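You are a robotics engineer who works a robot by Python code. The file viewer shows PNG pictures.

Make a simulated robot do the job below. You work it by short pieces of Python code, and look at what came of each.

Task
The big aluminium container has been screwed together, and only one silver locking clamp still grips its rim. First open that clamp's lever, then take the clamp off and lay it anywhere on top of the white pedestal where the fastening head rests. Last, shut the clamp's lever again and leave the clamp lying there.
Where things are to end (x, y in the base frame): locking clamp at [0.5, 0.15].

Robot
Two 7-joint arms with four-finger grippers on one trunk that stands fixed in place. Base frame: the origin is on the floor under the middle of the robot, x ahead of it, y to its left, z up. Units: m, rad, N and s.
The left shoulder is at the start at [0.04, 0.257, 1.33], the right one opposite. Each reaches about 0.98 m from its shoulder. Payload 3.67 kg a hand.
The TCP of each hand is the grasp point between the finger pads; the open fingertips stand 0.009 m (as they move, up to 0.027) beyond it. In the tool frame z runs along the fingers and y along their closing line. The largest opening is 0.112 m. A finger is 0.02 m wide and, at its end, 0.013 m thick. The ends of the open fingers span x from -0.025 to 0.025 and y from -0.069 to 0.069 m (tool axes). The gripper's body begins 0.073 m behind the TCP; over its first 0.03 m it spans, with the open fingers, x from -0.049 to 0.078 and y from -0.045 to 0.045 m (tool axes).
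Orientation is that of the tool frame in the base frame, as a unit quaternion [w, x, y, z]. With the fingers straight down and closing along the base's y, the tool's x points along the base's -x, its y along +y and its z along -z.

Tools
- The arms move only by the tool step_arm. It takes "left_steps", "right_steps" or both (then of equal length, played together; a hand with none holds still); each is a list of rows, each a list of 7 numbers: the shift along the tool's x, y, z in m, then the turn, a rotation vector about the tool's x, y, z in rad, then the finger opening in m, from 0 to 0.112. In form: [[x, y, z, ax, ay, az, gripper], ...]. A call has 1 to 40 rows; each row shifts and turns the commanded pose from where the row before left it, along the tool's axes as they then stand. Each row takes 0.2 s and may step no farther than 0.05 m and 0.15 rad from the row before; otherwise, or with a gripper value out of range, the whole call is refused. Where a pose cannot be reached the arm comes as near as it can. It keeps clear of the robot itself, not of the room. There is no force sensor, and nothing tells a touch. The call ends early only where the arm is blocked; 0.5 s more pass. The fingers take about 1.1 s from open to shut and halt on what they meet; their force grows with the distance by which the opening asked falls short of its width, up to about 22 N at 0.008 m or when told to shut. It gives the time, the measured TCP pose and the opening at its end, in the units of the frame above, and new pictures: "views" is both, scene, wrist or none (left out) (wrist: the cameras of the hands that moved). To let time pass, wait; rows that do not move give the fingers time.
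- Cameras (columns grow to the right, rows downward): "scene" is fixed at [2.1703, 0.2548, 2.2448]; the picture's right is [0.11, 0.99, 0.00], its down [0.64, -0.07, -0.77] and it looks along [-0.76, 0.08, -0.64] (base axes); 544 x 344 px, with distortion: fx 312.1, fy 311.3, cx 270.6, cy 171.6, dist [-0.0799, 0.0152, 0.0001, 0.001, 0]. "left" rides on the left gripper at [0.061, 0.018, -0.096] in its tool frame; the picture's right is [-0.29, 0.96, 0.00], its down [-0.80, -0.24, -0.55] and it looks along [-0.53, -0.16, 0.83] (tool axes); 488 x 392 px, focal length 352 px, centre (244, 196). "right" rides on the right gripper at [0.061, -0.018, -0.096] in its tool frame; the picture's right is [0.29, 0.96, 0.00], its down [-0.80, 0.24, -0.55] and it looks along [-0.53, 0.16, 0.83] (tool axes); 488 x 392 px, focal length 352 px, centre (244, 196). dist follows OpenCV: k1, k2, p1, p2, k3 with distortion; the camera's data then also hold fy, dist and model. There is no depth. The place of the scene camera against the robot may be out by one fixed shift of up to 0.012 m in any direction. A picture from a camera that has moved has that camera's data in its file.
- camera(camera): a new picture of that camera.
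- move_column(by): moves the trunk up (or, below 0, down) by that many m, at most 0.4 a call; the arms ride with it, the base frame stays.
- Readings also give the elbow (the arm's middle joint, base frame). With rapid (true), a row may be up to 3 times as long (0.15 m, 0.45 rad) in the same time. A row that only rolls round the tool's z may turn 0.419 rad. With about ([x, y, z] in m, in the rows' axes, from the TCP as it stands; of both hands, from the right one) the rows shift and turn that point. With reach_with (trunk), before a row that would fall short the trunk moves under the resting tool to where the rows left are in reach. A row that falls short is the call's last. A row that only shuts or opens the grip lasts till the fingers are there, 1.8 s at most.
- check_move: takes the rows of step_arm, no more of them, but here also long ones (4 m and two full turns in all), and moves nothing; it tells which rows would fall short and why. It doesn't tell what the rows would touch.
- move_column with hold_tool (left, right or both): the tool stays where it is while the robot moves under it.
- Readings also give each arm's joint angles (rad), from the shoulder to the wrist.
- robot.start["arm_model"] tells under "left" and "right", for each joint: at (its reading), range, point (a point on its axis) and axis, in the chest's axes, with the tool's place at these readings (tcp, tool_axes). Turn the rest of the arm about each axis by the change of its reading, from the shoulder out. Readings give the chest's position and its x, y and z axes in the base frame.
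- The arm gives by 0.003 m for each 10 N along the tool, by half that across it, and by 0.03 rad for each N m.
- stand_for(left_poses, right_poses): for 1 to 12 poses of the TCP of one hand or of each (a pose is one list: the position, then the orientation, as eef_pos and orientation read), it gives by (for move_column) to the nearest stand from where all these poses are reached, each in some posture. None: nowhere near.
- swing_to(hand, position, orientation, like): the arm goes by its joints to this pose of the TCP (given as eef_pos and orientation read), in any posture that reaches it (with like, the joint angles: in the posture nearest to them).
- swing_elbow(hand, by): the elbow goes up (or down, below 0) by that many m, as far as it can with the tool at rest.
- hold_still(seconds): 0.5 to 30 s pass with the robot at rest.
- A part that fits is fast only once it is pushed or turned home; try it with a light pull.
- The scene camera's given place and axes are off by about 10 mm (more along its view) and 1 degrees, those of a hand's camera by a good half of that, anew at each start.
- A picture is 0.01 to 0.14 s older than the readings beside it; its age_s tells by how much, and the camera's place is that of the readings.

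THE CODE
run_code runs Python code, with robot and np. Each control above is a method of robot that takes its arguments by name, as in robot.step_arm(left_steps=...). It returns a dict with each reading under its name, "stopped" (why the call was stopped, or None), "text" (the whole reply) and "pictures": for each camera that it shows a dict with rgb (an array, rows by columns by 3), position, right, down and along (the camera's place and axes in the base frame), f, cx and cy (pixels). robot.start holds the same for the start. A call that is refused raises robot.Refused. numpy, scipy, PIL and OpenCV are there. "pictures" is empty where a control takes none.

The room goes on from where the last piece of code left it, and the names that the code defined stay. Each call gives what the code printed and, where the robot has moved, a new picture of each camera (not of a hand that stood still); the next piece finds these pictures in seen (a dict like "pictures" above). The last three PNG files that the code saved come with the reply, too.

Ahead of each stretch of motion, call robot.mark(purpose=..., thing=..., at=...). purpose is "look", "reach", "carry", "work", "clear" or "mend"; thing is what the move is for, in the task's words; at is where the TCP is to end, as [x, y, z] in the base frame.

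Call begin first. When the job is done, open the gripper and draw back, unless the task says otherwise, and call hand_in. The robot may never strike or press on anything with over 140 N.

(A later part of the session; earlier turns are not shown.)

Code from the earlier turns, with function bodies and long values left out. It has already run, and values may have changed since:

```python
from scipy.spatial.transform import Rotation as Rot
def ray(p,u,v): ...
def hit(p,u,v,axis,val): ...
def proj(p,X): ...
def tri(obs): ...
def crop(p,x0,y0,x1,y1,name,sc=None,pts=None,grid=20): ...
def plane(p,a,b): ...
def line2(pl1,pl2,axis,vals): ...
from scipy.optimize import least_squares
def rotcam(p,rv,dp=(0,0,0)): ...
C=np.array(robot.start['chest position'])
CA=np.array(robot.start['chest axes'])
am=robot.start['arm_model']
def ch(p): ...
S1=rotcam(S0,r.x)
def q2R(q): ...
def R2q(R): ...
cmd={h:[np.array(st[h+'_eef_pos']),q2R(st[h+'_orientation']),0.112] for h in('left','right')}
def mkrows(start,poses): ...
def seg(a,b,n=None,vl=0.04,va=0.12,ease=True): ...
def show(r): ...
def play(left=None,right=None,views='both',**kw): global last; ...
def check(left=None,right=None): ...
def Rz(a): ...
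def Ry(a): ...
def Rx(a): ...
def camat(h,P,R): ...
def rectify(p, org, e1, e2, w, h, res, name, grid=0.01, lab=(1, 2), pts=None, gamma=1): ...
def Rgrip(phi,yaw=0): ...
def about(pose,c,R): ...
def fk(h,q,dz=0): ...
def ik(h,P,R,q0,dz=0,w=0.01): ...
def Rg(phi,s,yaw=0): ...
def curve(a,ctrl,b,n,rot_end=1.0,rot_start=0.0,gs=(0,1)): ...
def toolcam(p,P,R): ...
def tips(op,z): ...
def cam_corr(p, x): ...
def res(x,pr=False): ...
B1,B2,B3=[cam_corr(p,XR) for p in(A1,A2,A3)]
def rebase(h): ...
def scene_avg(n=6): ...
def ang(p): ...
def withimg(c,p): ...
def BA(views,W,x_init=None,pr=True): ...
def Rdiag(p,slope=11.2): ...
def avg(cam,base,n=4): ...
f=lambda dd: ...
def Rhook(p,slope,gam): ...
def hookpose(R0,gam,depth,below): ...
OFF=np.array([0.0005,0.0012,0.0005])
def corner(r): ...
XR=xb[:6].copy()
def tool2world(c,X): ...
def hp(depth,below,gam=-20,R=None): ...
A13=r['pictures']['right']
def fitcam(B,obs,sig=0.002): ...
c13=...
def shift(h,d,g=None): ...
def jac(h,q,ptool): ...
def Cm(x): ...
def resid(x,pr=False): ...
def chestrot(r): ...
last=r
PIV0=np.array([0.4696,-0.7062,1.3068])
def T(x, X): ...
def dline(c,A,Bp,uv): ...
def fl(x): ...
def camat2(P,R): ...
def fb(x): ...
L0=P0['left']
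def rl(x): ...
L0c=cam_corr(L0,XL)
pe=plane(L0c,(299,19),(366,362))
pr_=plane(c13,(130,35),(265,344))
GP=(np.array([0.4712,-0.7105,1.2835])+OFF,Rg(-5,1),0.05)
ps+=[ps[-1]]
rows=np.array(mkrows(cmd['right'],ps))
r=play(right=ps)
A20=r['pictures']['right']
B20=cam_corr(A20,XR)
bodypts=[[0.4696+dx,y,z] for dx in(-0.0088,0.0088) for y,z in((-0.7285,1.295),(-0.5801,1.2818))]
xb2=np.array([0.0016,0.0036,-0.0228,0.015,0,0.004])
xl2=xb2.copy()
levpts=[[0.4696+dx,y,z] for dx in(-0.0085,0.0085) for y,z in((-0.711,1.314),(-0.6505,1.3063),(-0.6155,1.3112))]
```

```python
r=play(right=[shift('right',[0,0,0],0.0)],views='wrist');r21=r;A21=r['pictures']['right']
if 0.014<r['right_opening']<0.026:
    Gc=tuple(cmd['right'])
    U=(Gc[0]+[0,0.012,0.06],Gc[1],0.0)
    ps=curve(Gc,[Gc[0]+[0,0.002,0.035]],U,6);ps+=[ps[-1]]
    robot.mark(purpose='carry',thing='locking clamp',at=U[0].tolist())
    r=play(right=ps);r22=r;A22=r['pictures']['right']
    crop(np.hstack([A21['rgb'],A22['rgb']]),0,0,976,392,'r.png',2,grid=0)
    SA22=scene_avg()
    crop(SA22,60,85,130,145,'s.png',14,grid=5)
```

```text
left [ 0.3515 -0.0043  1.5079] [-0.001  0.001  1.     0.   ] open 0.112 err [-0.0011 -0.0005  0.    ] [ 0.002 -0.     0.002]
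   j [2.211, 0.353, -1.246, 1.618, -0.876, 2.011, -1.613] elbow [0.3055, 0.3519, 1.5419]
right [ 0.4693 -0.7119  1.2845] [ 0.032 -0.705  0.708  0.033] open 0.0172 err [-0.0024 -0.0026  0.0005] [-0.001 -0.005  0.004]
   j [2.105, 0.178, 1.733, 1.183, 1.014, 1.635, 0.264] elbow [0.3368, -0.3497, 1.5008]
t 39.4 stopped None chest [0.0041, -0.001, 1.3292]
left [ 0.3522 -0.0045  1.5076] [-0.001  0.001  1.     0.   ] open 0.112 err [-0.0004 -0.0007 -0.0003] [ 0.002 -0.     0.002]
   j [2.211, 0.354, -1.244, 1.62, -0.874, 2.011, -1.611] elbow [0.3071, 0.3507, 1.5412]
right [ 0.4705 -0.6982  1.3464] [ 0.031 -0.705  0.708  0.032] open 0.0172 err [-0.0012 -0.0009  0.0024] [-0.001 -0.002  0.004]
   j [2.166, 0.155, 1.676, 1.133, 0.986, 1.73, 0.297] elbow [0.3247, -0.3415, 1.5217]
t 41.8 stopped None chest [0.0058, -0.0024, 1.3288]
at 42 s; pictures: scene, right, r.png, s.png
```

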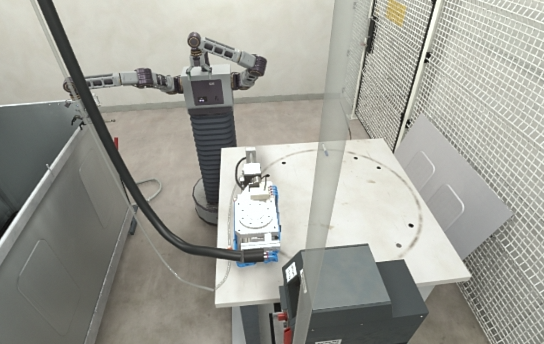

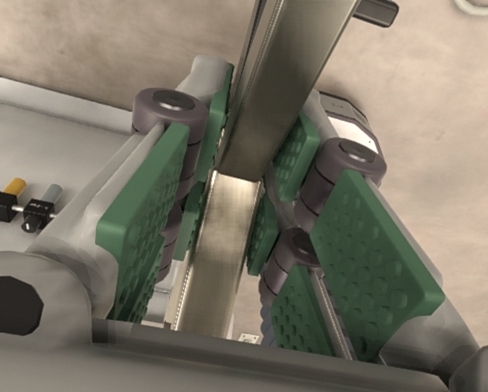

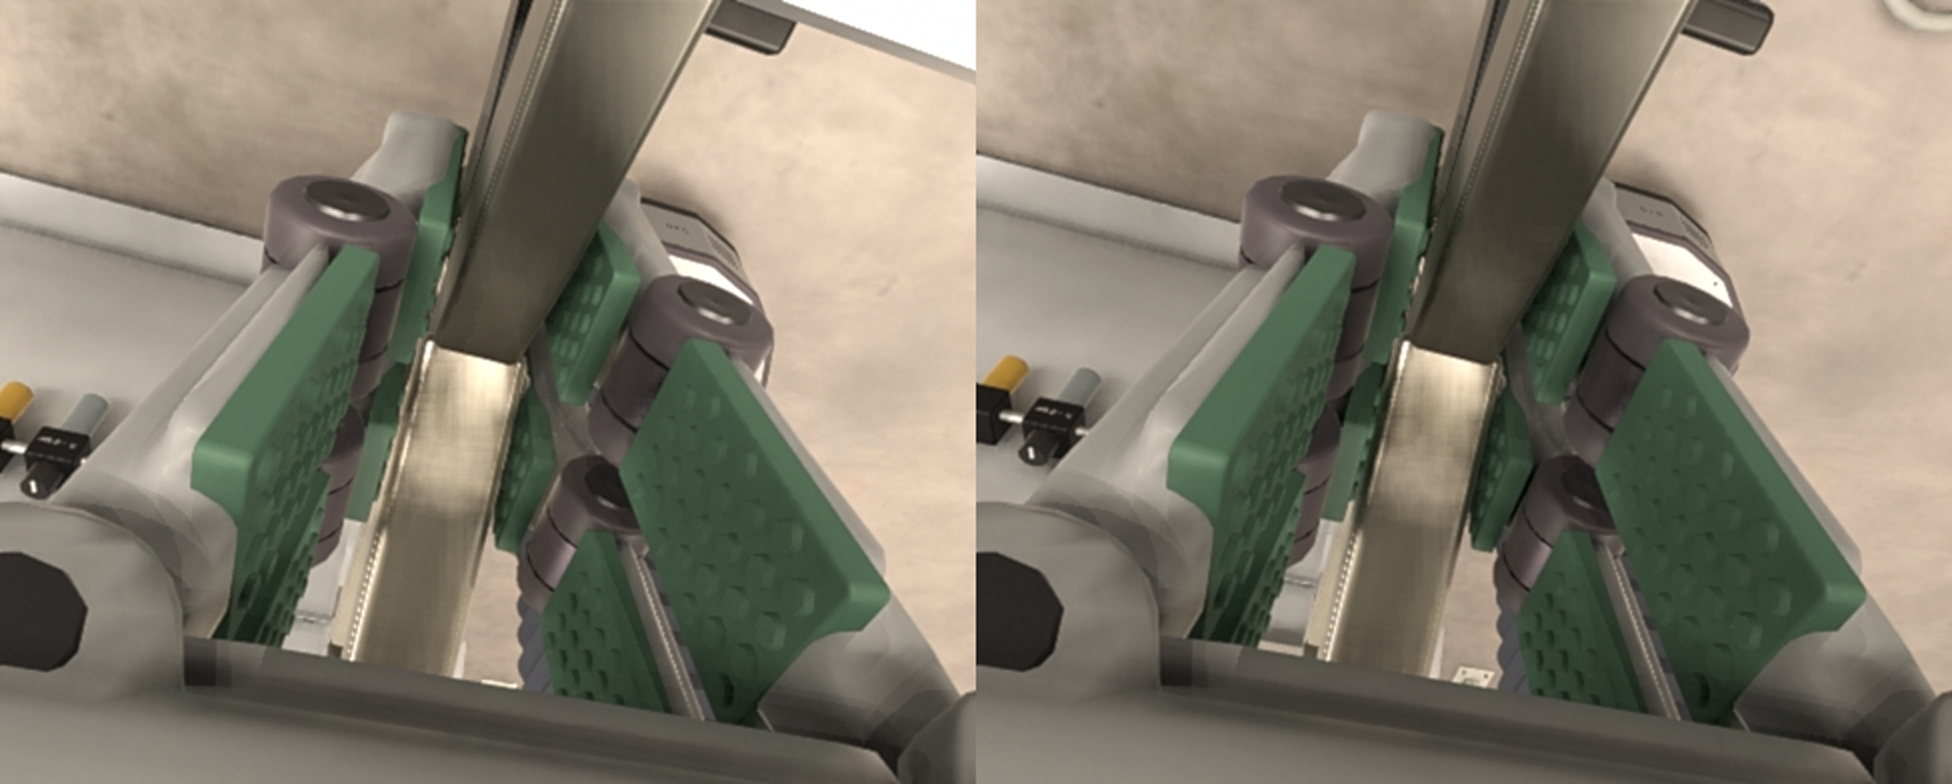

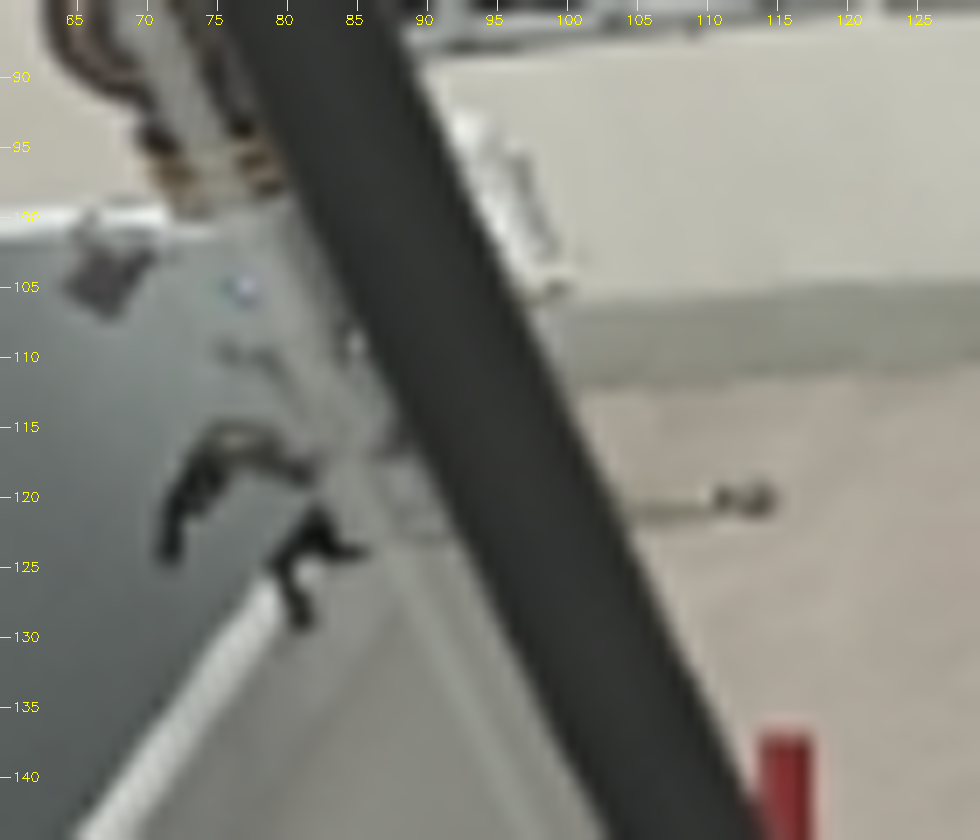

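```python
# clamp frame = closed-state coordinates; pose in the tool frame at the grip
Rb=Rot.from_rotvec(xb2[3:]);pb=PIV0+xb2[:3]
Pg=Gc[0]-OFF;Rgp=Gc[1]
piv_t=Rgp.inv().apply(pb-Pg);R_t=Rgp.inv()*Rb
print(piv_t,R_t.as_rotvec())
PRONG=np.array([0.4696,-0.768,1.2445])-PIV0;KNOB=np.array([0.4696,-0.563,1.2692])-PIV0
tilt=-np.degrees(np.arctan2(KNOB[2]-PRONG[2],KNOB[1]-PRONG[1]));YAW=55;ZT=0.995
Rc=Rz(YAW)*Rx(tilt);pc=np.array([0.535,0.16,ZT-Rc.apply(PRONG)[2]])
print(tilt,pc,pc+Rc.apply(PRONG),pc+Rc.apply(KNOB))
Rpl=Rc*R_t.inv();Ppl=pc-Rpl.apply(piv_t)
print('TCP',Ppl,Rpl.as_matrix())
HP=(Ppl+OFF+[0,0,0.045],Rpl,0.0)
ps=curve(cmd['right'],[[0.47,-0.45,1.36],[0.52,0.0,1.25],[HP[0][0],HP[0][1]-0.02,1.20]],HP,26,rot_start=0.12,rot_end=0.8)
ps+=[ps[-1]]
rows=np.array(mkrows(cmd['right'],ps));print(np.linalg.norm(rows[:,:3],axis=1).max(),np.linalg.norm(rows[:,3:6],axis=1).max())
q=np.array(last['right_joint angles'])
for p in ps[::2]:
    q,e=ik('right',p[0],p[1],q);pp=fk('right',q)[2]
    Rcl=p[1]*R_t;pv=p[0]+p[1].apply(piv_t)
    print(p[0],'knob',(pv+Rcl.apply(KNOB)).round(3),'elbow',pp[3].round(2),q.round(2),round(e,3))
c=check(right=ps+[(Ppl,Rpl,0.0)])
```

```text
[-0.0079  0.      0.0002] [ 2.1801 -2.1889 -0.0788]
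-6.870324226760893 [0.535  0.16   1.0495] [0.5914 0.1205 0.995 ] [0.4222 0.239  0.995 ]
TCP [0.5414 0.1554 1.05  ] [[ 0.8159 -0.5768  0.0392]
 [-0.5762 -0.8169 -0.0271]
 [ 0.0476 -0.0005 -0.9989]]
0.03780645223577381 0.05790352089731985
[ 0.4717 -0.6803  1.3449] knob [ 0.471 -0.529  1.31 ] elbow [ 0.33 -0.33  1.52] [2.16 0.11 1.68 1.17 0.99 1.72 0.3 ] 0.0
[ 0.473  -0.6123  1.3447] knob [ 0.472 -0.461  1.31 ] elbow [ 0.33 -0.26  1.53] [ 2.17 -0.09  1.69  1.39  1.    1.71  0.29] 0.0
[ 0.4762 -0.5369  1.3398] knob [ 0.464 -0.386  1.303] elbow [ 0.32 -0.18  1.53] [ 2.19 -0.3   1.72  1.58  1.01  1.69  0.25] 0.0
[ 0.4806 -0.4619  1.3315] knob [ 0.452 -0.314  1.293] elbow [ 0.26 -0.15  1.59] [ 2.49 -0.4   2.09  1.72  0.79  1.48  0.35] 0.0
[ 0.486  -0.3873  1.3207] knob [ 0.441 -0.244  1.279] elbow [ 0.19 -0.14  1.63] [ 2.74 -0.4   2.45  1.82  0.61  1.33  0.49] 0.0
[ 0.492  -0.313   1.3077] knob [ 0.431 -0.177  1.264] elbow [ 0.19 -0.14  1.63] [ 2.76 -0.4   2.57  1.81  0.64  1.36  0.48] 0.276
[ 0.4987 -0.2392  1.2926] knob [ 0.423 -0.111  1.246] elbow [ 0.22 -0.14  1.61] [ 2.66 -0.4   2.57  1.7   0.76  1.5   0.39] 0.762
[ 0.5058 -0.1659  1.2755] knob [ 0.417 -0.048  1.227] elbow [ 0.26 -0.14  1.58] [ 2.51 -0.4   2.57  1.51  0.84  1.66  0.38] 1.228
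[ 0.5133 -0.0933  1.2558] knob [0.412 0.013 1.205] elbow [ 0.32 -0.14  1.51] [ 2.23 -0.4   2.57  1.03  0.84  1.89  0.59] 1.611
[ 0.5213 -0.0217  1.2328] knob [0.409 0.071 1.179] elbow [ 0.37 -0.14  1.36] [ 1.75 -0.4   2.57  0.03  0.71  2.01  1.1 ] 1.591
[0.5294 0.0479 1.2045] knob [0.41  0.131 1.149] elbow [ 0.37 -0.14  1.35] [ 1.71 -0.4   2.57  0.03  0.85  2.01  1.06] 1.455
[0.5372 0.1121 1.1656] knob [0.418 0.196 1.111] elbow [ 0.37 -0.14  1.33] [ 1.64 -0.4   2.57  0.03  0.96  1.94  1.07] 1.53
[0.5417 0.1522 1.1119] knob [0.423 0.236 1.057] elbow [ 0.37 -0.14  1.29] [ 1.54 -0.4   2.57  0.03  1.    1.82  1.04] 1.638
[0.5419 0.1566 1.0955] knob [0.423 0.24  1.04 ] elbow [ 0.37 -0.14  1.28] [ 1.51 -0.4   2.57  0.03  1.    1.79  1.03] 1.648
right hand would fall short: row 10, 11, 12, 13, 14, 15, 16, 17, 18, 19, 20, 21, 22, 23, 24, 25, 26, 28 (row 10: the arm would meet the robot's body; short by 0.036 m and 0.052 rad; another posture of the arm reaches the last pose; with reach_with the robot looks for a place from which the rows are in reach)
at 42 s; pictures: scene
```

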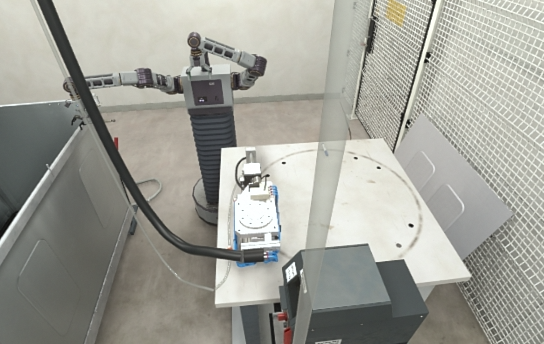

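```python
rng=np.random.default_rng(0)
lo,hi=np.array(am['right']['range']).T
sols=[]
for i in range(25):
    q,e=ik('right',HP[0],HP[1],rng.uniform(lo,hi),w=0.001)
    if e<0.005: sols.append(q)
sols=sorted(sols,key=lambda q:(np.sign(q[5]),q[2]))
for q in sols: print(q.round(2),fk('right',q)[2][3].round(2))
qn=np.array(last['right_joint angles']);print('now',qn)
print(robot.stand_for(right_poses=[list(map(float,HP[0]))+list(map(float,R2q(HP[1])))])['text'])
```

```text
[ 1.34 -0.06 -1.32  1.25  1.22 -1.76 -1.28] [ 0.38 -0.2   1.26]
[ 1.03 -0.22 -0.91  1.25  0.68 -2.01 -1.47] [ 0.34 -0.16  1.17]
[ 1.03 -0.22 -0.91  1.25  0.68 -2.01 -1.47] [ 0.34 -0.16  1.17]
[ 2.25 -0.4  -2.5   1.25 -0.38  0.99  1.53] [ 0.3  -0.1   1.51]
[ 2.25 -0.4  -2.5   1.25 -0.38  0.99  1.53] [ 0.3  -0.1   1.51]
[ 1.02 -0.22 -0.91  1.25 -2.46  2.01  1.67] [ 0.34 -0.16  1.17]
now [2.166 0.155 1.676 1.133 0.986 1.73  0.297]
by: 0.0
at 42 s; pictures: scene
```

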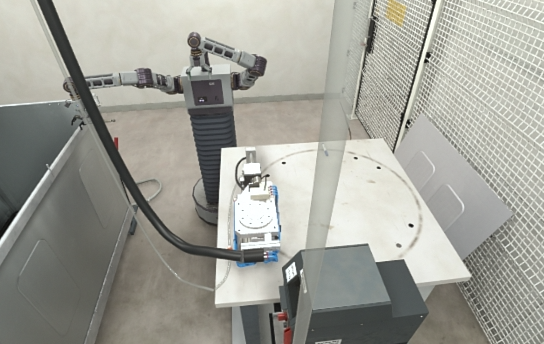

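```python
Sp=(np.array([0.52,-0.46,1.33]),cmd['right'][1],0.0)
psS=curve(cmd['right'],[[0.475,-0.60,1.35]],Sp,9)
c=check(right=psS)
qs=qn.copy()
for p in psS: qs,e=ik('right',p[0],p[1],qs)
print('S',qs.round(2),e)
Ep=np.array([0.55,-0.08,1.22])
for seed in([1.6,0.3,-1.5,1.5,1.4,-1.7,-1.3],[1.6,0.3,-1.7,1.5,-1.4,1.6,1.7],[2.2,0.0,-2.3,1.5,-0.6,1.2,1.6]):
    q,e=ik('right',Ep,Rpl,np.array(seed));print(q.round(2),e,fk('right',q)[2][3].round(2),np.abs(q-qs).sum().round(2))
    qq=q.copy()
    for p in seg((Ep,Rpl,0),(Ppl,Rpl,0),n=6): qq,e=ik('right',p[0],p[1],qq)
    print('   end',qq.round(2),e)
    for t in(0.25,0.5,0.75):
        P,R,_=fk('right',qs+(q-qs)*t);print('     ',P.round(2),R.apply([0,0,1]).round(2))
# where the hoses hang
c13h=c13
print('hose bend',tri([(c13,127,25),(S1,205,252)]))
```

```text
every row is in reach
S [ 2.31 -0.4   1.95  1.59  0.95  1.61  0.53] 4.9954947410268594e-05
[ 1.62  0.56 -1.38  1.7   1.6  -1.8  -1.39] 1.9182454496540443e-05 [ 0.35 -0.42  1.35] 11.05
   end [ 1.45 -0.04 -1.56  1.24  1.4  -1.56 -1.25] 8.586890196975792e-06
      [ 0.29 -0.79  1.65] [-0.03 -0.95 -0.3 ]
      [ 0.1  -0.45  2.04] [-0.43 -0.19  0.88]
      [0.42 0.05 1.82] [0.33 0.93 0.17]
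[ 1.8   0.57 -1.58  1.7  -1.41  1.66  1.74] 2.1407417372943173e-05 [ 0.34 -0.42  1.4 ] 8.76
   end [ 1.57 -0.05 -1.72  1.24 -1.57  1.45  1.9 ] 8.82771823547908e-06
      [ 0.14 -0.63  1.56] [-0.54 -0.23 -0.81]
      [-0.03 -0.29  1.75] [-0.79  0.33 -0.52]
      [0.26 0.04 1.63] [-0.25  0.66 -0.71]
[ 2.46  0.3  -2.4   1.7  -0.76  1.15  1.47] 3.176389247730622e-05 [ 0.27 -0.34  1.58] 8.41
   end [ 2.05 -0.29 -2.35  1.24 -0.74  1.01  1.7 ] 9.865202281520938e-06
      [ 0.08 -0.61  1.66] [-0.3  -0.54 -0.79]
      [-0.2  -0.17  1.74] [-0.78 -0.12 -0.62]
      [0.13 0.2  1.51] [-0.4   0.39 -0.83]
hose bend (array([ 1.3381, -0.0128,  1.0803]), [0.0549, 0.0549])
at 42 s; pictures: scene
```

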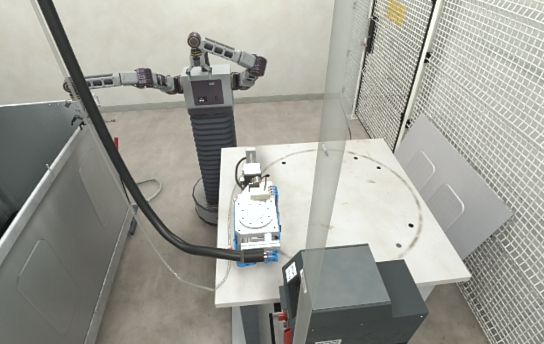

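```python
print('hose',line2(plane(B2,(367,360),(383,290)),plane(S1,(120,177),(84,100)),2,[1.3,1.5,1.7]))
Sp=(np.array([0.57,-0.48,1.30]),cmd['right'][1],0.0)
psS=curve(cmd['right'],[[0.48,-0.58,1.355]],Sp,9)
c=check(right=psS)
qs=qn.copy()
for p in psS: qs,e=ik('right',p[0],p[1],qs)
print('S',qs.round(2),e)
Ep=np.array([0.58,-0.08,1.20])
def jpath(a,b,n=9):
    o=[fk('right',a+(b-a)*t) for t in np.linspace(0,1,n)];P=np.array([x[0] for x in o])
    dv=P[-1]-P[0];u=np.clip((P-P[0])@dv/(dv@dv),0,1);dev=np.linalg.norm(P-P[0]-np.outer(u,dv),axis=1)
    return P,dev,min(P[0,2],P[-1,2])-P[:,2].min(),o
def cost(x):
    w,qe=x[:7],x[7:];P,R,_=fk('right',qe)
    out=[(P-Ep)*100,(R.inv()*Rpl).as_rotvec()*30,(w-qs)*0.5,(qe-w)*0.5]
    for a,b in((qs,w),(w,qe)):
        P,dev,sink,o=jpath(a,b,7)
        out+=[np.diff(P,axis=0).ravel()*12,np.maximum(dev-0.12,0)*50,[max(sink-0.01,0)*80],np.maximum(P[:,2]-1.36,0)*10,np.maximum(1.15-P[:,2],0)*30,np.maximum(P[:,0]-0.86,0)*20]
    return np.concatenate(out)
x0=np.array([0.9,0.1,0.2,1.0,1.2,0,-0.4,1.5,0.4,-1.3,1.5,1.5,-1.8,-1.4])
s=least_squares(cost,x0,bounds=(np.r_[lo,lo]+0.08,np.r_[hi,hi]-0.08),max_nfev=40);qw,qe=s.x[:7],s.x[7:];print(qw.round(2),qe.round(2))
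for a,b in((qs,qw),(qw,qe)):
    P,dev,sink,o=jpath(a,b,7);print('dev',dev.max(),'sink',sink)
    for X,R,pp in o: print(X.round(2),R.apply([0,0,1]).round(2),R.apply([1,0,0]).round(2),'elbow',pp[3].round(2),'wrist',pp[5].round(2))
```

```text
hose [[ 1.2094 -0.2425  1.3   ]
 [ 1.162  -0.28    1.5   ]
 [ 1.1147 -0.3175  1.7   ]]
every row is in reach
S [ 2.09 -0.33  1.8   1.42  1.13  1.68  0.54] 1.5882380137841865e-06
[ 0.13 -0.32 -0.57  1.3   0.46  0.99 -0.48] [ 1.34  0.49 -1.08  1.64  1.33 -1.93 -1.48]
dev 0.15881771120464042 sink 0.0
[ 0.57 -0.48  1.3 ] [ 0.    0.09 -1.  ] [ 0.   -1.   -0.09] elbow [ 0.34 -0.17  1.49] wrist [ 0.57 -0.5   1.52]
[ 0.52 -0.59  1.31] [-0.25 -0.39 -0.89] [ 0.1  -0.92  0.38] elbow [ 0.37 -0.17  1.4 ] wrist [ 0.58 -0.5   1.5 ]
[ 0.52 -0.61  1.37] [-0.42 -0.77 -0.48] [ 0.42 -0.63  0.65] elbow [ 0.38 -0.17  1.3 ] wrist [ 0.61 -0.44  1.48]
[ 0.58 -0.54  1.42] [-0.34 -0.94  0.06] [ 0.78 -0.25  0.57] elbow [ 0.36 -0.16  1.2 ] wrist [ 0.66 -0.34  1.4 ]
[ 0.66 -0.38  1.39] [-0.01 -0.85  0.52] [0.97 0.11 0.2 ] elbow [ 0.3  -0.15  1.12] wrist [ 0.66 -0.19  1.28]
[ 0.69 -0.16  1.28] [ 0.42 -0.55  0.73] [ 0.91  0.32 -0.28] elbow [ 0.22 -0.14  1.05] wrist [ 0.6  -0.04  1.12]
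[0.6  0.08 1.14] [ 0.73 -0.11  0.67] [ 0.66  0.38 -0.65] elbow [ 0.11 -0.13  1.01] wrist [0.43 0.11 0.99]
dev 0.1505054932980785 sink 0.0
[0.6  0.08 1.14] [ 0.73 -0.11  0.67] [ 0.66  0.38 -0.65] elbow [ 0.11 -0.13  1.01] wrist [0.43 0.11 0.99]
[0.66 0.15 1.17] [0.77 0.31 0.55] [ 0.51  0.22 -0.83] elbow [ 0.18 -0.17  1.02] wrist [0.49 0.08 1.05]
[0.68 0.2  1.18] [0.69 0.67 0.28] [ 0.45 -0.09 -0.89] elbow [ 0.24 -0.22  1.04] wrist [0.53 0.05 1.12]
[0.67 0.21 1.17] [ 0.54  0.84 -0.11] [ 0.5  -0.42 -0.76] elbow [ 0.29 -0.26  1.08] wrist [0.55 0.02 1.19]
[0.65 0.16 1.15] [ 0.37  0.76 -0.54] [ 0.61 -0.63 -0.48] elbow [ 0.33 -0.31  1.14] wrist [ 0.57 -0.01  1.27]
[0.62 0.05 1.15] [ 0.22  0.45 -0.87] [ 0.72 -0.67 -0.17] elbow [ 0.36 -0.35  1.2 ] wrist [ 0.57 -0.05  1.34]
[ 0.58 -0.08  1.19] [ 0.05  0.   -1.  ] [ 0.82 -0.58  0.04] elbow [ 0.36 -0.4   1.27] wrist [ 0.57 -0.09  1.42]
at 42 s; pictures: scene
```

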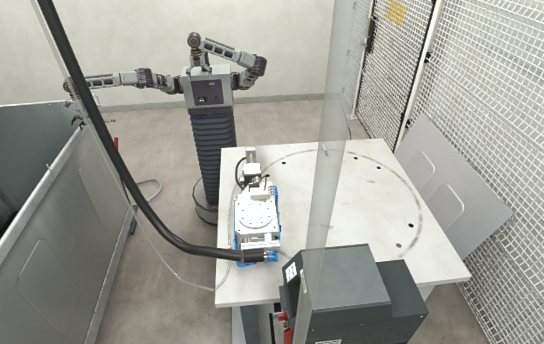

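```python
def cost(x):
    w,qe=x[:7],x[7:];P,R,_=fk('right',qe)
    out=[(P-Ep)*100,(R.inv()*Rpl).as_rotvec()*30,(w-qs)*0.6,(qe-w)*0.6]
    for a,b in((qs,w),(w,qe)):
        P,dev,sink,o=jpath(a,b,7);zz=np.array([R.apply([0,0,1])[2] for _,R,_ in o]);el=np.array([pp[3] for _,_,pp in o])
        out+=[np.diff(P,axis=0).ravel()*8,np.maximum(dev-0.14,0)*100,[max(sink-0.01,0)*100],np.maximum(P[:,2]-1.40,0)*30,np.maximum(1.12-P[:,2],0)*50,np.maximum(P[:,0]-0.88,0)*60,
              np.maximum(P[:,1]+0.06,0)*100,np.maximum(-0.58-P[:,1],0)*100,np.maximum(zz-0.1,0)*6,np.maximum(el[:,1]+0.17,0)*50]
    return np.concatenate(out)
Ep=np.array([0.58,-0.12,1.19])
x0=np.array([0.7,0.1,0.2,1.1,1.2,0,-0.4,1.5,0.4,-1.3,1.5,1.5,-1.8,-1.4])
s=least_squares(cost,x0,bounds=(np.r_[lo,lo]+0.08,np.r_[hi,hi]-0.08),max_nfev=40);qw,qe=s.x[:7],s.x[7:];print(qw.round(2),qe.round(2),s.cost)
for a,b in((qs,qw),(qw,qe)):
    P,dev,sink,o=jpath(a,b,7);print('dev',dev.max(),'sink',sink)
    for X,R,pp in o: print(X.round(2),R.apply([0,0,1]).round(2),R.apply([1,0,0]).round(2),'elbow',pp[3].round(2),'wrist',pp[5].round(2))
```

```text
[ 0.63 -0.32  0.05  0.78  0.32  0.93 -0.57] [ 1.04  0.56 -0.79  1.73  1.14 -1.93 -1.65] 56.996220181433
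dev 0.16750199809991229 sink 0.0
[ 0.57 -0.48  1.3 ] [ 0.    0.09 -1.  ] [ 0.   -1.   -0.09] elbow [ 0.34 -0.17  1.49] wrist [ 0.57 -0.5   1.52]
[ 0.56 -0.57  1.31] [-0.19 -0.37 -0.91] [ 0.2  -0.92  0.33] elbow [ 0.37 -0.17  1.42] wrist [ 0.6  -0.49  1.51]
[ 0.58 -0.6   1.35] [-0.31 -0.75 -0.59] [ 0.54 -0.65  0.54] elbow [ 0.38 -0.17  1.35] wrist [ 0.65 -0.44  1.48]
[ 0.64 -0.57  1.39] [-0.26 -0.96 -0.12] [ 0.86 -0.29  0.42] elbow [ 0.38 -0.17  1.28] wrist [ 0.7  -0.36  1.42]
[ 0.73 -0.47  1.38] [-0.   -0.95  0.32] [1.   0.   0.01] elbow [ 0.36 -0.16  1.2 ] wrist [ 0.73 -0.26  1.31]
[ 0.8  -0.32  1.29] [ 0.39 -0.71  0.58] [ 0.88  0.09 -0.47] elbow [ 0.32 -0.16  1.14] wrist [ 0.72 -0.16  1.16]
[ 0.81 -0.13  1.12] [ 0.76 -0.32  0.57] [ 0.59 -0.05 -0.81] elbow [ 0.26 -0.15  1.08] wrist [ 0.64 -0.06  0.99]
dev 0.16148523987316676 sink 0.0
[ 0.81 -0.13  1.12] [ 0.76 -0.32  0.57] [ 0.59 -0.05 -0.81] elbow [ 0.26 -0.15  1.08] wrist [ 0.64 -0.06  0.99]
[ 0.88 -0.14  1.19] [ 0.89 -0.07  0.45] [ 0.43 -0.19 -0.88] elbow [ 0.29 -0.19  1.09] wrist [ 0.68 -0.12  1.09]
[ 0.9  -0.11  1.24] [0.94 0.22 0.26] [ 0.33 -0.4  -0.85] elbow [ 0.31 -0.24  1.1 ] wrist [ 0.69 -0.16  1.18]
[ 0.87 -0.07  1.25] [ 0.88  0.48 -0.03] [ 0.33 -0.64 -0.69] elbow [ 0.32 -0.29  1.12] wrist [ 0.68 -0.17  1.26]
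[ 0.8  -0.05  1.23] [ 0.7   0.59 -0.41] [ 0.43 -0.8  -0.42] elbow [ 0.33 -0.33  1.14] wrist [ 0.65 -0.18  1.32]
[ 0.7  -0.07  1.19] [ 0.42  0.46 -0.78] [ 0.62 -0.78 -0.13] elbow [ 0.33 -0.38  1.17] wrist [ 0.61 -0.17  1.36]
[ 0.59 -0.14  1.16] [ 0.11  0.1  -0.99] [ 0.82 -0.58  0.03] elbow [ 0.32 -0.42  1.19] wrist [ 0.57 -0.17  1.38]
at 42 s; pictures: none, as the robot has not moved
```

```python
for P in([0.60,-0.43,1.30],[0.60,-0.40,1.30],[0.56,-0.42,1.30]):
    Sp=(np.array(P),cmd['right'][1],0.0)
    psS=curve(cmd['right'],[[0.48,-0.57,1.355]],Sp,10)
    c=check(right=psS)
    qs=qn.copy()
    for p in psS: qs,e=ik('right',p[0],p[1],qs)
    print(P,qs.round(2),e)
```

```text
every row is in reach
[0.6, -0.43, 1.3] [ 2.08 -0.4   1.83  1.37  1.16  1.69  0.65] 2.255191943261765e-06
every row is in reach
[0.6, -0.4, 1.3] [ 2.26 -0.4   2.09  1.41  0.98  1.56  0.75] 1.4214230402377195e-05
every row is in reach
[0.56, -0.42, 1.3] [ 2.35 -0.4   2.13  1.55  0.91  1.51  0.68] 1.6371401807045037e-05
at 42 s; pictures: scene
```

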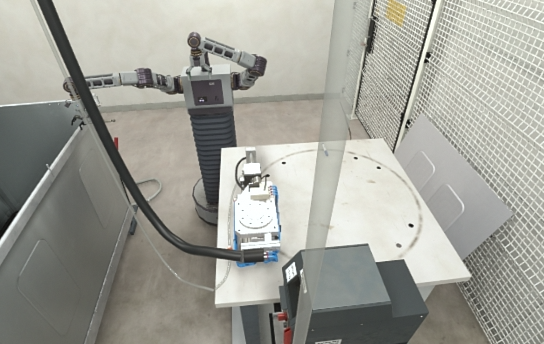

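```python
Sp=(np.array([0.61,-0.43,1.30]),cmd['right'][1],0.0)
psS=curve(cmd['right'],[[0.48,-0.57,1.355]],Sp,10)
robot.mark(purpose='carry',thing='locking clamp',at=Ppl.tolist())
r=play(right=psS,views='none')
Ep=np.array([0.61,-0.15,1.23])
qe,e=ik('right',Ep,Rpl,np.array([1.4,0.55,-1.2,1.6,1.45,-1.85,-1.45]));print(qe,e)
def swing(P,R,like):
    global last
    r=robot.swing_to(hand='right',position=[float(x) for x in P],orientation=[float(x) for x in R2q(R)],like=[float(x) for x in like])
    cmd['right']=[np.array(P,float),R,cmd['right'][2]];last=r;print(r['text']);show(r);return r
try:
    r=swing(Ep,Rpl,qe)
except robot.Refused as ex: print('refused',ex)
```

```text
left [ 0.3522 -0.0039  1.5074] [-0.001  0.001  1.     0.   ] open 0.112 err [-0.0004 -0.0001 -0.0005] [ 0.002 -0.     0.002]
   j [2.213, 0.351, -1.244, 1.616, -0.874, 2.011, -1.609] elbow [0.3066, 0.348, 1.5412]
right [ 0.6089 -0.43    1.2989] [ 0.031 -0.705  0.708  0.032] open 0.0172 err [-0.0011  0.     -0.0011] [-0.001 -0.002  0.004]
   j [2.33, -0.288, 2.201, 1.368, 0.852, 1.497, 0.78] elbow [0.303, -0.1832, 1.555]
t 45.5 stopped None chest [0.0071, -0.0022, 1.3289]
[ 1.4941  0.5846 -1.1801  1.5377  1.4402 -1.9136 -1.6173] 1.2713080723151901e-05
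refused it found no way there; nothing moved
at 46 s; pictures: scene, right
```

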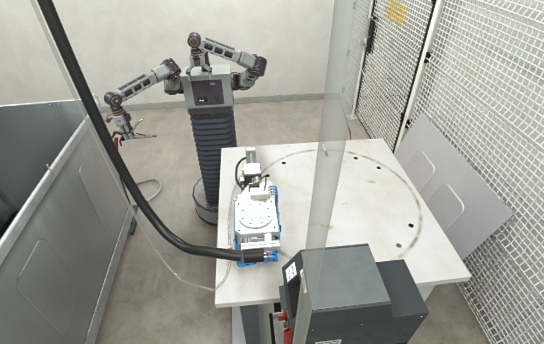

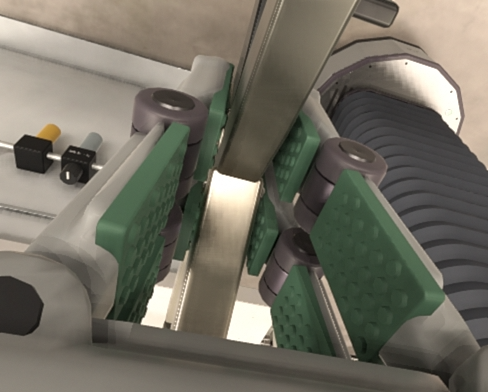

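```python
try:
    r=robot.swing_to(hand='right',position=[float(x) for x in Ep],orientation=[float(x) for x in R2q(Rpl)])
    cmd['right']=[Ep.copy(),Rpl,0.0];last=r;print(r['text']);show(r)
except robot.Refused as ex: print('refused',ex)
```

```text
refused it found no way there; nothing moved
at 46 s; pictures: scene
```

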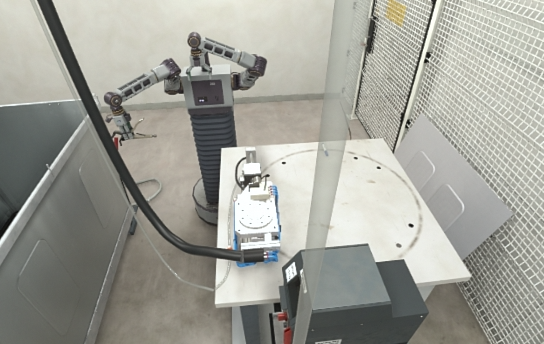

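```python
# fast FK
_m=am['right'];_ax=np.array(_m['axis']);_ax/=np.linalg.norm(_ax,axis=1)[:,None];_pt=np.array(_m['point']);_at=np.array(_m['at'])
_K=np.array([[[0,-a[2],a[1]],[a[2],0,-a[0]],[-a[1],a[0],0]] for a in _ax]);_K2=_K@_K
def ffk(Q):
    Q=np.atleast_2d(Q);n=len(Q);R=np.tile(CA.T,(n,1,1));t=np.tile(C+[0.006,0,-0.002],(n,1));pp=[]
    for i in range(7):
        th=(Q[:,i]-_at[i])[:,None,None];Ri=np.eye(3)+np.sin(th)*_K[i]+(1-np.cos(th))*_K2[i]
        pp.append(R@_pt[i]+t);t=np.einsum('nij,nj->ni',R,_pt[i]-Ri@_pt[i])+t;R=R@Ri
    return R@np.array(_m['tcp'])+t,R@np.array(_m['tool_axes']).T,pp[3],pp[5]
qs=np.array(last['right_joint angles']);print(ffk(qs)[0],last['right_eef_pos'])
def segcost(a,b,n=13,devmax=0.165):
    P,R,el,wr=ffk(a+np.outer(np.linspace(0,1,n),b-a))
    dv=P[-1]-P[0];u=np.clip((P-P[0])@dv/(dv@dv),0,1);dev=np.linalg.norm(P-P[0]-np.outer(u,dv),axis=1)
    sink=np.maximum(min(P[0,2],P[-1,2])-P[:,2]-0.02,0)
    pos=lambda v:np.maximum(v,0)
    hard=np.concatenate([pos(dev-devmax),sink,pos(P[:,0]-0.92),pos(-0.57-P[:,1]),pos(P[:,1]+0.10),pos(P[:,2]-1.45),pos(0.95-P[:,2]),pos(wr[:,1]+0.10),pos(el[:,1]+0.17),pos(0.45-P[:,0])])
    return hard,P,R,el,wr,dev
def c1(w):
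    hard,P,R,el,wr,dev=segcost(qs,w)
    return np.concatenate([hard*200,np.diff(P,axis=0).ravel()*6,(w-qs)*0.3,[max(w[5]+0.3,0)*20,max(w[2]-0.2,0)*20],np.maximum(R[:,2,2]-0.2,0)*1.5,[(w[4]-1.3)*0.7,(w[6]+0.6)*0.5]])
best=[]
for i in range(30):
    x0=np.array([0.7,0.1,0.1,1.0,1.2,-0.3,-0.4])+rng.normal(0,0.4,7)
    s=least_squares(c1,np.clip(x0,lo+0.1,hi-0.1),bounds=(lo+0.05,hi-0.05),max_nfev=80);best.append((s.cost,s.x))
best.sort(key=lambda t:t[0])
for cst,w in best[:3]:
    hard,P,R,el,wr,dev=segcost(qs,w);print(round(cst,2),w.round(2),hard.max().round(3),dev.max().round(3))
hard,P,R,el,wr,dev=segcost(qs,best[0][1],7)
for i in range(7): print(P[i].round(2),R[i][:,2].round(2),R[i][:,0].round(2),el[i].round(2),wr[i].round(2))
```

```text
[[ 0.6081 -0.4291  1.3008]] [0.6089, -0.43, 1.2989]
81.78 [ 1.23 -0.32  0.81  0.92  2.81 -0.22 -0.3 ] 0.01 0.175
81.78 [ 1.23 -0.32  0.81  0.92  2.81 -0.22 -0.3 ] 0.01 0.175
81.78 [ 1.23 -0.32  0.81  0.92  2.81 -0.22 -0.3 ] 0.01 0.175
[ 0.61 -0.43  1.3 ] [ 0.01  0.09 -1.  ] [-0.   -1.   -0.09] [ 0.31 -0.18  1.55] [ 0.61 -0.45  1.52]
[ 0.69 -0.5   1.3 ] [ 0.34 -0.13 -0.93] [ 0.03 -0.99  0.15] [ 0.34 -0.18  1.51] [ 0.62 -0.47  1.51]
[ 0.77 -0.56  1.34] [ 0.6  -0.38 -0.71] [-0.01 -0.89  0.46] [ 0.37 -0.18  1.45] [ 0.64 -0.48  1.5 ]
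[ 0.83 -0.58  1.4 ] [ 0.76 -0.53 -0.39] [-0.1  -0.68  0.73] [ 0.38 -0.18  1.4 ] [ 0.66 -0.46  1.48]
[ 0.88 -0.54  1.44] [ 0.83 -0.56 -0.04] [-0.24 -0.42  0.88] [ 0.39 -0.18  1.35] [ 0.69 -0.42  1.45]
[ 0.91 -0.47  1.45] [ 0.83 -0.5   0.24] [-0.38 -0.2   0.9 ] [ 0.39 -0.17  1.29] [ 0.73 -0.36  1.4 ]
[ 0.92 -0.39  1.41] [ 0.79 -0.44  0.43] [-0.51 -0.07  0.86] [ 0.37 -0.17  1.23] [ 0.75 -0.29  1.32]
at 46 s; pictures: none, as the robot has not moved
```

```python
Rplm=Rpl.as_matrix()
def c2(x):
    w,e=x[:7],x[7:];out=[]
    for a,b in((qs,w),(w,e)):
        hard,P,R,el,wr,dev=segcost(a,b,devmax=0.16)
        out+=[hard*200,np.diff(P,axis=0).ravel()*10,(b-a)*0.5,np.maximum(R[:,2,2]-0.0,0)*1.5]
    out+=[(P[-1]-HP[0])*2,Rot.from_matrix(Rplm.T@R[-1]).as_rotvec()*1.5,[max(e[2]+1.0,0)*10,max(e[5]+1.0,0)*10,max(1.12-P[-1,2],0)*50,max(-1.85-e[5],0)*10]]
    return np.concatenate(out)
best=[]
for i in range(24):
    x0=np.array([0.9,0.0,0.5,1.0,1.2,0.3,-0.4,1.3,0.4,-1.2,1.3,1.5,-1.5,-1.4])+rng.normal(0,0.3,14)
    s=least_squares(c2,np.clip(x0,np.r_[lo,lo]+0.1,np.r_[hi,hi]-0.1),bounds=(np.r_[lo,lo]+0.08,np.r_[hi,hi]-0.08),max_nfev=80);best.append((s.cost,s.x))
best.sort(key=lambda t:t[0])
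for cst,x in best[:5]: print(round(cst,2),x.round(2))
qw,qe=best[0][1][:7],best[0][1][7:]
for a,b in((qs,qw),(qw,qe)):
    hard,P,R,el,wr,dev=segcost(a,b,7);print('dev',dev.max(),hard.max())
    for i in range(7): print(P[i].round(2),R[i][:,2].round(2),R[i][:,0].round(2),el[i].round(2),wr[i].round(2))
```

```text
6.12 [ 1.11  0.02  1.97  0.39  0.9  -0.79 -0.44  1.22  0.26 -0.98  0.94  0.25
 -1.44 -1.77]
7.74 [ 1.04 -0.19  1.56  0.63  1.52 -0.57 -0.51  0.99  0.59 -0.96  1.26 -0.09
 -1.1  -1.63]
8.72 [ 1.53 -0.32  1.54  0.62  0.01  0.6  -0.36  0.8   0.39 -0.92  1.48 -0.58
 -1.61 -1.6 ]
8.91 [ 1.51 -0.32  1.49  0.6   0.06  0.63 -0.34  0.77  0.4  -0.92  1.51 -0.61
 -1.51 -1.51]
8.99 [ 0.51 -0.25 -0.03  0.98  1.56  1.93 -0.72  1.13  0.58 -0.98  1.08  1.84
 -0.99 -2.21]
dev 0.15943888460358574 0.0002737490172135537
[ 0.61 -0.43  1.3 ] [ 0.01  0.09 -1.  ] [-0.   -1.   -0.09] [ 0.31 -0.18  1.55] [ 0.61 -0.45  1.52]
[ 0.7  -0.5   1.24] [ 0.19 -0.22 -0.96] [ 0.23 -0.94  0.26] [ 0.35 -0.2   1.5 ] [ 0.66 -0.45  1.45]
[ 0.79 -0.55  1.19] [ 0.39 -0.45 -0.8 ] [ 0.42 -0.69  0.59] [ 0.38 -0.22  1.43] [ 0.7  -0.45  1.37]
[ 0.86 -0.57  1.14] [ 0.6  -0.56 -0.58] [ 0.51 -0.3   0.81] [ 0.4  -0.24  1.36] [ 0.72 -0.45  1.27]
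[ 0.91 -0.55  1.09] [ 0.79 -0.51 -0.32] [0.45 0.14 0.88] [ 0.4  -0.26  1.29] [ 0.73 -0.44  1.17]
[ 0.92 -0.5   1.04] [ 0.93 -0.35 -0.08] [0.26 0.52 0.81] [ 0.38 -0.27  1.22] [ 0.71 -0.43  1.06]
[ 0.89 -0.44  0.98] [ 0.98 -0.11  0.14] [-0.01  0.76  0.65] [ 0.35 -0.29  1.16] [ 0.67 -0.41  0.95]
dev 0.13385505789604069 0.0
[ 0.89 -0.44  0.98] [ 0.98 -0.11  0.14] [-0.01  0.76  0.65] [ 0.35 -0.29  1.16] [ 0.67 -0.41  0.95]
[ 0.91 -0.44  1.07] [0.97 0.2  0.13] [-0.18  0.98 -0.1 ] [ 0.36 -0.31  1.18] [ 0.69 -0.49  1.04]
[ 0.92 -0.41  1.14] [ 0.9   0.43 -0.07] [-0.33  0.56 -0.76] [ 0.37 -0.32  1.2 ] [ 0.72 -0.51  1.16]
[ 0.92 -0.37  1.18] [ 0.79  0.47 -0.39] [-0.33 -0.21 -0.92] [ 0.37 -0.32  1.22] [ 0.74 -0.47  1.27]
[ 0.91 -0.31  1.19] [ 0.68  0.28 -0.68] [-0.17 -0.85 -0.51] [ 0.38 -0.32  1.23] [ 0.76 -0.38  1.34]
[ 0.89 -0.27  1.17] [ 0.59 -0.08 -0.81] [ 0.12 -0.98  0.18] [ 0.38 -0.32  1.23] [ 0.76 -0.25  1.35]
[ 0.86 -0.25  1.12] [ 0.55 -0.46 -0.7 ] [ 0.43 -0.57  0.7 ] [ 0.38 -0.32  1.22] [ 0.73 -0.14  1.27]
at 46 s; pictures: none, as the robot has not moved
```

```python
def c3(x,ns):
    Q=[qs]+[x[7*i:7*i+7] for i in range(ns)];out=[]
    for a,b in zip(Q[:-1],Q[1:]):
        hard,P,R,el,wr,dev=segcost(a,b,devmax=0.165)
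        dR=Rot.from_matrix(np.einsum('nji,njk->nik',R[:-1],R[1:])).as_rotvec()
        k=np.sqrt(ns/2)
        out+=[hard*200,np.diff(P,axis=0).ravel()*8*k,(b-a)*0.3*k,dR.ravel()*3*k,np.maximum(R[:,2,2]-0.1,0)*1.0]
    e=Q[-1]
    out+=[(P[-1]-HP[0])*2,Rot.from_matrix(Rplm.T@R[-1]).as_rotvec()*1.5,[max(e[2]+0.9,0)*10,max(e[5]+0.9,0)*10,max(1.10-P[-1,2],0)*50,max(-1.85-e[5],0)*10]]
    return np.concatenate(out)
res_={}
for ns,x00 in((2,[0.9,0.0,0.5,1.0,0.5,0.3,-0.4,1.3,0.4,-1.0,1.3,1.3,-1.5,-1.0]),(3,[1.5,-0.2,1.3,1.0,0.6,0.6,0.2,0.8,0.1,0.1,1.0,0.6,-0.4,-0.4,1.3,0.4,-1.0,1.3,1.3,-1.5,-1.0])):
    best=[]
    for i in range(20 if ns==2 else 8):
        x0=np.array(x00)+rng.normal(0,0.35,7*ns);L=np.tile(lo,ns);Hh_=np.tile(hi,ns)
        s=least_squares(c3,np.clip(x0,L+0.1,Hh_-0.1),bounds=(L+0.08,Hh_-0.08),max_nfev=60,args=(ns,));best.append((s.cost,s.x))
    best.sort(key=lambda t:t[0]);res_[ns]=best
    for cst,x in best[:3]: print(round(cst,2),x.round(2).tolist())
    Q=[qs]+list(best[0][1].reshape(-1,7))
    for a,b in zip(Q[:-1],Q[1:]):
        hard,P,R,el,wr,dev=segcost(a,b,6);print('dev',dev.max(),hard.max(),'turn',np.degrees(Rot.from_matrix(np.einsum('nji,njk->nik',R[:-1],R[1:])).magnitude().sum()))
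        for i in range(6): print(P[i].round(2),R[i][:,2].round(2),R[i][:,0].round(2),el[i].round(2),wr[i].round(2))
```

```text
12.01 [0.71, -0.29, 0.48, 0.71, 0.8, 1.65, -0.57, 0.98, 0.98, -0.88, 0.94, 2.23, -0.89, -2.4]
12.02 [0.71, -0.28, 0.46, 0.69, 0.83, 1.66, -0.51, 0.98, 0.98, -0.88, 0.95, 2.2, -0.89, -2.31]
12.19 [0.61, -0.26, 0.12, 0.56, 0.89, 1.71, -0.27, 1.01, 0.47, -0.88, 1.28, 0.92, -0.89, -1.35]
dev 0.1456761939901657 1.312019931395958e-05 turn 155.91591254709195
[ 0.61 -0.43  1.3 ] [ 0.01  0.09 -1.  ] [-0.   -1.   -0.09] [ 0.31 -0.18  1.55] [ 0.61 -0.45  1.52]
[ 0.6  -0.52  1.27] [-0.19 -0.21 -0.96] [ 0.19 -0.97  0.17] [ 0.36 -0.19  1.47] [ 0.64 -0.48  1.48]
[ 0.6  -0.57  1.25] [-0.39 -0.51 -0.77] [ 0.51 -0.81  0.28] [ 0.39 -0.19  1.37] [ 0.68 -0.46  1.42]
[ 0.62 -0.56  1.22] [-0.48 -0.76 -0.44] [ 0.81 -0.58  0.13] [ 0.39 -0.18  1.27] [ 0.73 -0.39  1.32]
[ 0.65 -0.5   1.15] [-0.38 -0.92 -0.06] [ 0.9  -0.35 -0.26] [ 0.35 -0.18  1.17] [ 0.74 -0.29  1.16]
[ 0.65 -0.4   1.02] [-0.1  -0.96  0.24] [ 0.68 -0.24 -0.69] [ 0.29 -0.17  1.09] [ 0.67 -0.18  0.97]
dev 0.16556523244033652 0.0012888209365155001 turn 172.77835394329946
[ 0.65 -0.4   1.02] [-0.1  -0.96  0.24] [ 0.68 -0.24 -0.69] [ 0.29 -0.17  1.09] [ 0.67 -0.18  0.97]
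[ 0.78 -0.49  1.1 ] [ 0.33 -0.91  0.25] [ 0.49 -0.07 -0.87] [ 0.31 -0.25  1.1 ] [ 0.71 -0.29  1.04]
[ 0.88 -0.52  1.17] [ 0.73 -0.63  0.27] [ 0.2  -0.19 -0.96] [ 0.32 -0.33  1.12] [ 0.72 -0.38  1.11]
[ 0.92 -0.5   1.19] [ 0.97 -0.19  0.15] [ 0.02 -0.54 -0.84] [ 0.31 -0.41  1.15] [ 0.71 -0.46  1.16]
[ 0.89 -0.48  1.15] [ 0.96  0.24 -0.14] [ 0.13 -0.82 -0.56] [ 0.28 -0.48  1.18] [ 0.68 -0.53  1.18]
[ 0.78 -0.5   1.1 ] [ 0.7   0.56 -0.43] [ 0.44 -0.82 -0.36] [ 0.24 -0.53  1.22] [ 0.63 -0.62  1.2 ]
10.63 [1.22, -0.29, 1.02, 0.62, 0.72, 1.47, 0.08, 0.64, 0.0, -0.06, 0.85, 0.84, 0.45, -0.69, 1.02, 0.48, -0.89, 1.3, 1.02, -0.9, -1.22]
10.64 [1.46, -0.32, 1.48, 0.85, 0.84, 0.6, 0.07, 0.83, 0.22, 0.55, 0.71, 1.56, -0.96, -0.91, 1.24, 0.44, -0.89, 0.73, 1.69, -1.42, -1.64]
10.65 [1.4, -0.32, 1.25, 0.81, 0.94, 0.83, 0.05, 0.78, 0.27, 0.31, 0.79, 1.76, -0.74, -0.95, 1.17, 0.54, -0.89, 0.9, 1.72, -1.31, -1.6]
dev 0.10443372074076268 0.0 turn 113.0303200429978
[ 0.61 -0.43  1.3 ] [ 0.01  0.09 -1.  ] [-0.   -1.   -0.09] [ 0.31 -0.18  1.55] [ 0.61 -0.45  1.52]
[ 0.62 -0.5   1.29] [-0.09 -0.18 -0.98] [ 0.13 -0.98  0.16] [ 0.35 -0.19  1.49] [ 0.64 -0.46  1.51]
[ 0.64 -0.54  1.28] [-0.2  -0.44 -0.87] [ 0.34 -0.87  0.36] [ 0.38 -0.19  1.43] [ 0.68 -0.44  1.48]
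[ 0.67 -0.55  1.27] [-0.27 -0.68 -0.68] [ 0.6  -0.67  0.43] [ 0.39 -0.19  1.36] [ 0.73 -0.39  1.42]
[ 0.71 -0.52  1.23] [-0.25 -0.87 -0.43] [ 0.85 -0.41  0.33] [ 0.39 -0.19  1.29] [ 0.76 -0.33  1.32]
[ 0.74 -0.47  1.16] [-0.14 -0.98 -0.17] [ 0.99 -0.15  0.06] [ 0.37 -0.18  1.23] [ 0.77 -0.25  1.2 ]
dev 0.08741803054288232 0.0 turn 112.30990748416298
[ 0.74 -0.47  1.16] [-0.14 -0.98 -0.17] [ 0.99 -0.15  0.06] [ 0.37 -0.18  1.23] [ 0.77 -0.25  1.2 ]
[ 0.77 -0.5   1.17] [ 0.05 -1.    0.03] [ 0.99  0.05 -0.09] [ 0.37 -0.2   1.19] [ 0.76 -0.28  1.17]
[ 0.81 -0.5   1.18] [ 0.28 -0.94  0.2 ] [ 0.92  0.21 -0.32] [ 0.35 -0.21  1.16] [ 0.75 -0.29  1.13]
[ 0.85 -0.46  1.17] [ 0.53 -0.79  0.32] [ 0.76  0.27 -0.58] [ 0.33 -0.23  1.13] [ 0.73 -0.28  1.1 ]
[ 0.88 -0.39  1.13] [ 0.76 -0.56  0.34] [ 0.53  0.23 -0.82] [ 0.31 -0.24  1.09] [ 0.71 -0.27  1.06]
[ 0.88 -0.3   1.06] [ 0.93 -0.28  0.24] [ 0.26  0.06 -0.96] [ 0.28 -0.26  1.07] [ 0.68 -0.24  1.  ]
dev 0.11036398555822685 0.0 turn 110.15593701624681
[ 0.88 -0.3   1.06] [ 0.93 -0.28  0.24] [ 0.26  0.06 -0.96] [ 0.28 -0.26  1.07] [ 0.68 -0.24  1.  ]
[ 0.92 -0.24  1.12] [0.98 0.01 0.21] [ 0.21 -0.13 -0.97] [ 0.3  -0.28  1.08] [ 0.7  -0.24  1.08]
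[ 0.92 -0.18  1.16] [0.96 0.26 0.09] [ 0.18 -0.37 -0.91] [ 0.31 -0.31  1.11] [ 0.71 -0.24  1.14]
[ 0.9  -0.13  1.17] [ 0.89  0.44 -0.11] [ 0.2  -0.6  -0.77] [ 0.32 -0.34  1.13] [ 0.7  -0.23  1.19]
[ 0.86 -0.1   1.14] [ 0.78  0.51 -0.37] [ 0.25 -0.79 -0.56] [ 0.33 -0.37  1.15] [ 0.69 -0.21  1.22]
[ 0.82 -0.11  1.1 ] [ 0.63  0.45 -0.64] [ 0.33 -0.9  -0.3 ] [ 0.33 -0.4   1.18] [ 0.68 -0.21  1.24]
at 46 s; pictures: none, as the robot has not moved
```

```python
def c4(x):
    P=ffk(x[7:])[0][0]
    return np.r_[c3(x,2),max(P[1]+0.2,0)*50,(P[1]+0.2)*4,max(-0.22-x[1],0)*20,max(x[9]+1.05,0)*10,max(x[12]+1.05,0)*10]
L=np.tile(lo,2);Hh_=np.tile(hi,2)
s=least_squares(c4,res_[2][2][1],bounds=(L+0.08,Hh_-0.08),max_nfev=100);qw,qe=s.x[:7],s.x[7:];print(s.cost,qw.round(2),qe.round(2))
CP=np.array([piv_t+R_t.apply(v) for v in(KNOB,PRONG+[0.03,0,0],PRONG-[0.03,0,0],[0,0.107,0.095],[0.03,-0.115,0],[-0.03,-0.115,0])])
for a,b in((qs,qw),(qw,qe)):
    hard,P,R,el,wr,dev=segcost(a,b,9);print('dev',dev.max(),hard.max(),'turn',np.degrees(Rot.from_matrix(np.einsum('nji,njk->nik',R[:-1],R[1:])).magnitude().sum()))
    allp=(P[:,None,:]+np.einsum('nij,kj->nki',R,CP)).reshape(-1,3);print('clamp box',allp.min(0),allp.max(0))
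    for i in range(0,9,2): print(P[i].round(2),R[i][:,2].round(2),R[i][:,0].round(2),el[i].round(2),wr[i].round(2))
Pe,Re=ffk(qe)[:2];Pe=Pe[0];Re=Rot.from_matrix(Re[0]);qq=qe.copy()
for p in curve((Pe,Re,0),[[0.58,0.0,1.22],[HP[0][0],HP[0][1],1.2]],HP,8,rot_end=0.7): qq,e=ik('right',p[0],p[1],qq);print(p[0].round(2),qq.round(2),round(e,3))
```

```text
12.862761471230934 [ 0.48 -0.23  0.    0.69  1.04  1.93 -0.36] [ 1.14  0.66 -1.02  1.23  1.43 -1.02 -1.6 ]
dev 0.1484194805533169 0.0021593267156582163 turn 156.5267044310771
clamp box [ 0.4552 -0.6648  0.8662] [ 0.733  -0.1905  1.3979]
[ 0.61 -0.43  1.3 ] [ 0.01  0.09 -1.  ] [-0.   -1.   -0.09] [ 0.31 -0.18  1.55] [ 0.61 -0.45  1.52]
[ 0.58 -0.55  1.27] [-0.28 -0.29 -0.92] [ 0.16 -0.96  0.25] [ 0.38 -0.19  1.43] [ 0.64 -0.49  1.48]
[ 0.6  -0.56  1.26] [-0.51 -0.65 -0.56] [ 0.56 -0.75  0.36] [ 0.39 -0.19  1.29] [ 0.71 -0.41  1.38]
[ 0.63 -0.46  1.15] [-0.46 -0.89 -0.03] [ 0.89 -0.46  0.02] [ 0.34 -0.19  1.15] [ 0.74 -0.26  1.16]
[ 0.57 -0.3   0.95] [-0.04 -0.92  0.39] [ 0.79 -0.27 -0.54] [ 0.23 -0.18  1.04] [ 0.58 -0.1   0.86]
dev 0.16529061423730496 0.0007808503706560055 turn 192.04654750018997
clamp box [ 0.4552 -0.4018  0.8662] [ 0.9971 -0.0121  1.3517]
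[ 0.57 -0.3   0.95] [-0.04 -0.92  0.39] [ 0.79 -0.27 -0.54] [ 0.23 -0.18  1.04] [ 0.58 -0.1   0.86]
[ 0.8  -0.32  1.09] [ 0.57 -0.68  0.46] [ 0.65  0.03 -0.76] [ 0.28 -0.25  1.07] [ 0.67 -0.17  0.99]
[ 0.91 -0.23  1.2 ] [ 0.92 -0.05  0.39] [ 0.38 -0.19 -0.91] [ 0.32 -0.32  1.11] [ 0.71 -0.22  1.11]
[ 0.9  -0.15  1.18] [ 0.87  0.48 -0.1 ] [ 0.29 -0.67 -0.68] [ 0.33 -0.39  1.16] [ 0.71 -0.26  1.21]
[ 0.8 -0.2  1.1] [ 0.47  0.48 -0.74] [ 0.47 -0.84 -0.25] [ 0.32 -0.45  1.22] [ 0.69 -0.31  1.26]
[ 0.77 -0.18  1.11] [ 1.18  0.65 -1.05  1.28  1.4  -1.1  -1.56] 0.0
[ 0.73 -0.13  1.14] [ 1.26  0.62 -1.11  1.4   1.36 -1.28 -1.47] 0.0
[ 0.68 -0.08  1.16] [ 1.35  0.54 -1.17  1.46  1.35 -1.46 -1.41] 0.0
[ 0.64 -0.02  1.17] [ 1.43  0.41 -1.23  1.46  1.37 -1.62 -1.38] 0.0
[0.6  0.04 1.18] [ 1.49  0.23 -1.29  1.39  1.39 -1.76 -1.36] 0.0
[0.56 0.1  1.17] [ 1.5   0.07 -1.33  1.32  1.39 -1.8  -1.31] 0.0
[0.54 0.15 1.13] [ 1.45 -0.04 -1.38  1.26  1.35 -1.73 -1.26] 0.0
[0.54 0.16 1.1 ] [ 1.41 -0.05 -1.41  1.25  1.32 -1.69 -1.26] 0.0
at 46 s; pictures: none, as the robot has not moved
```

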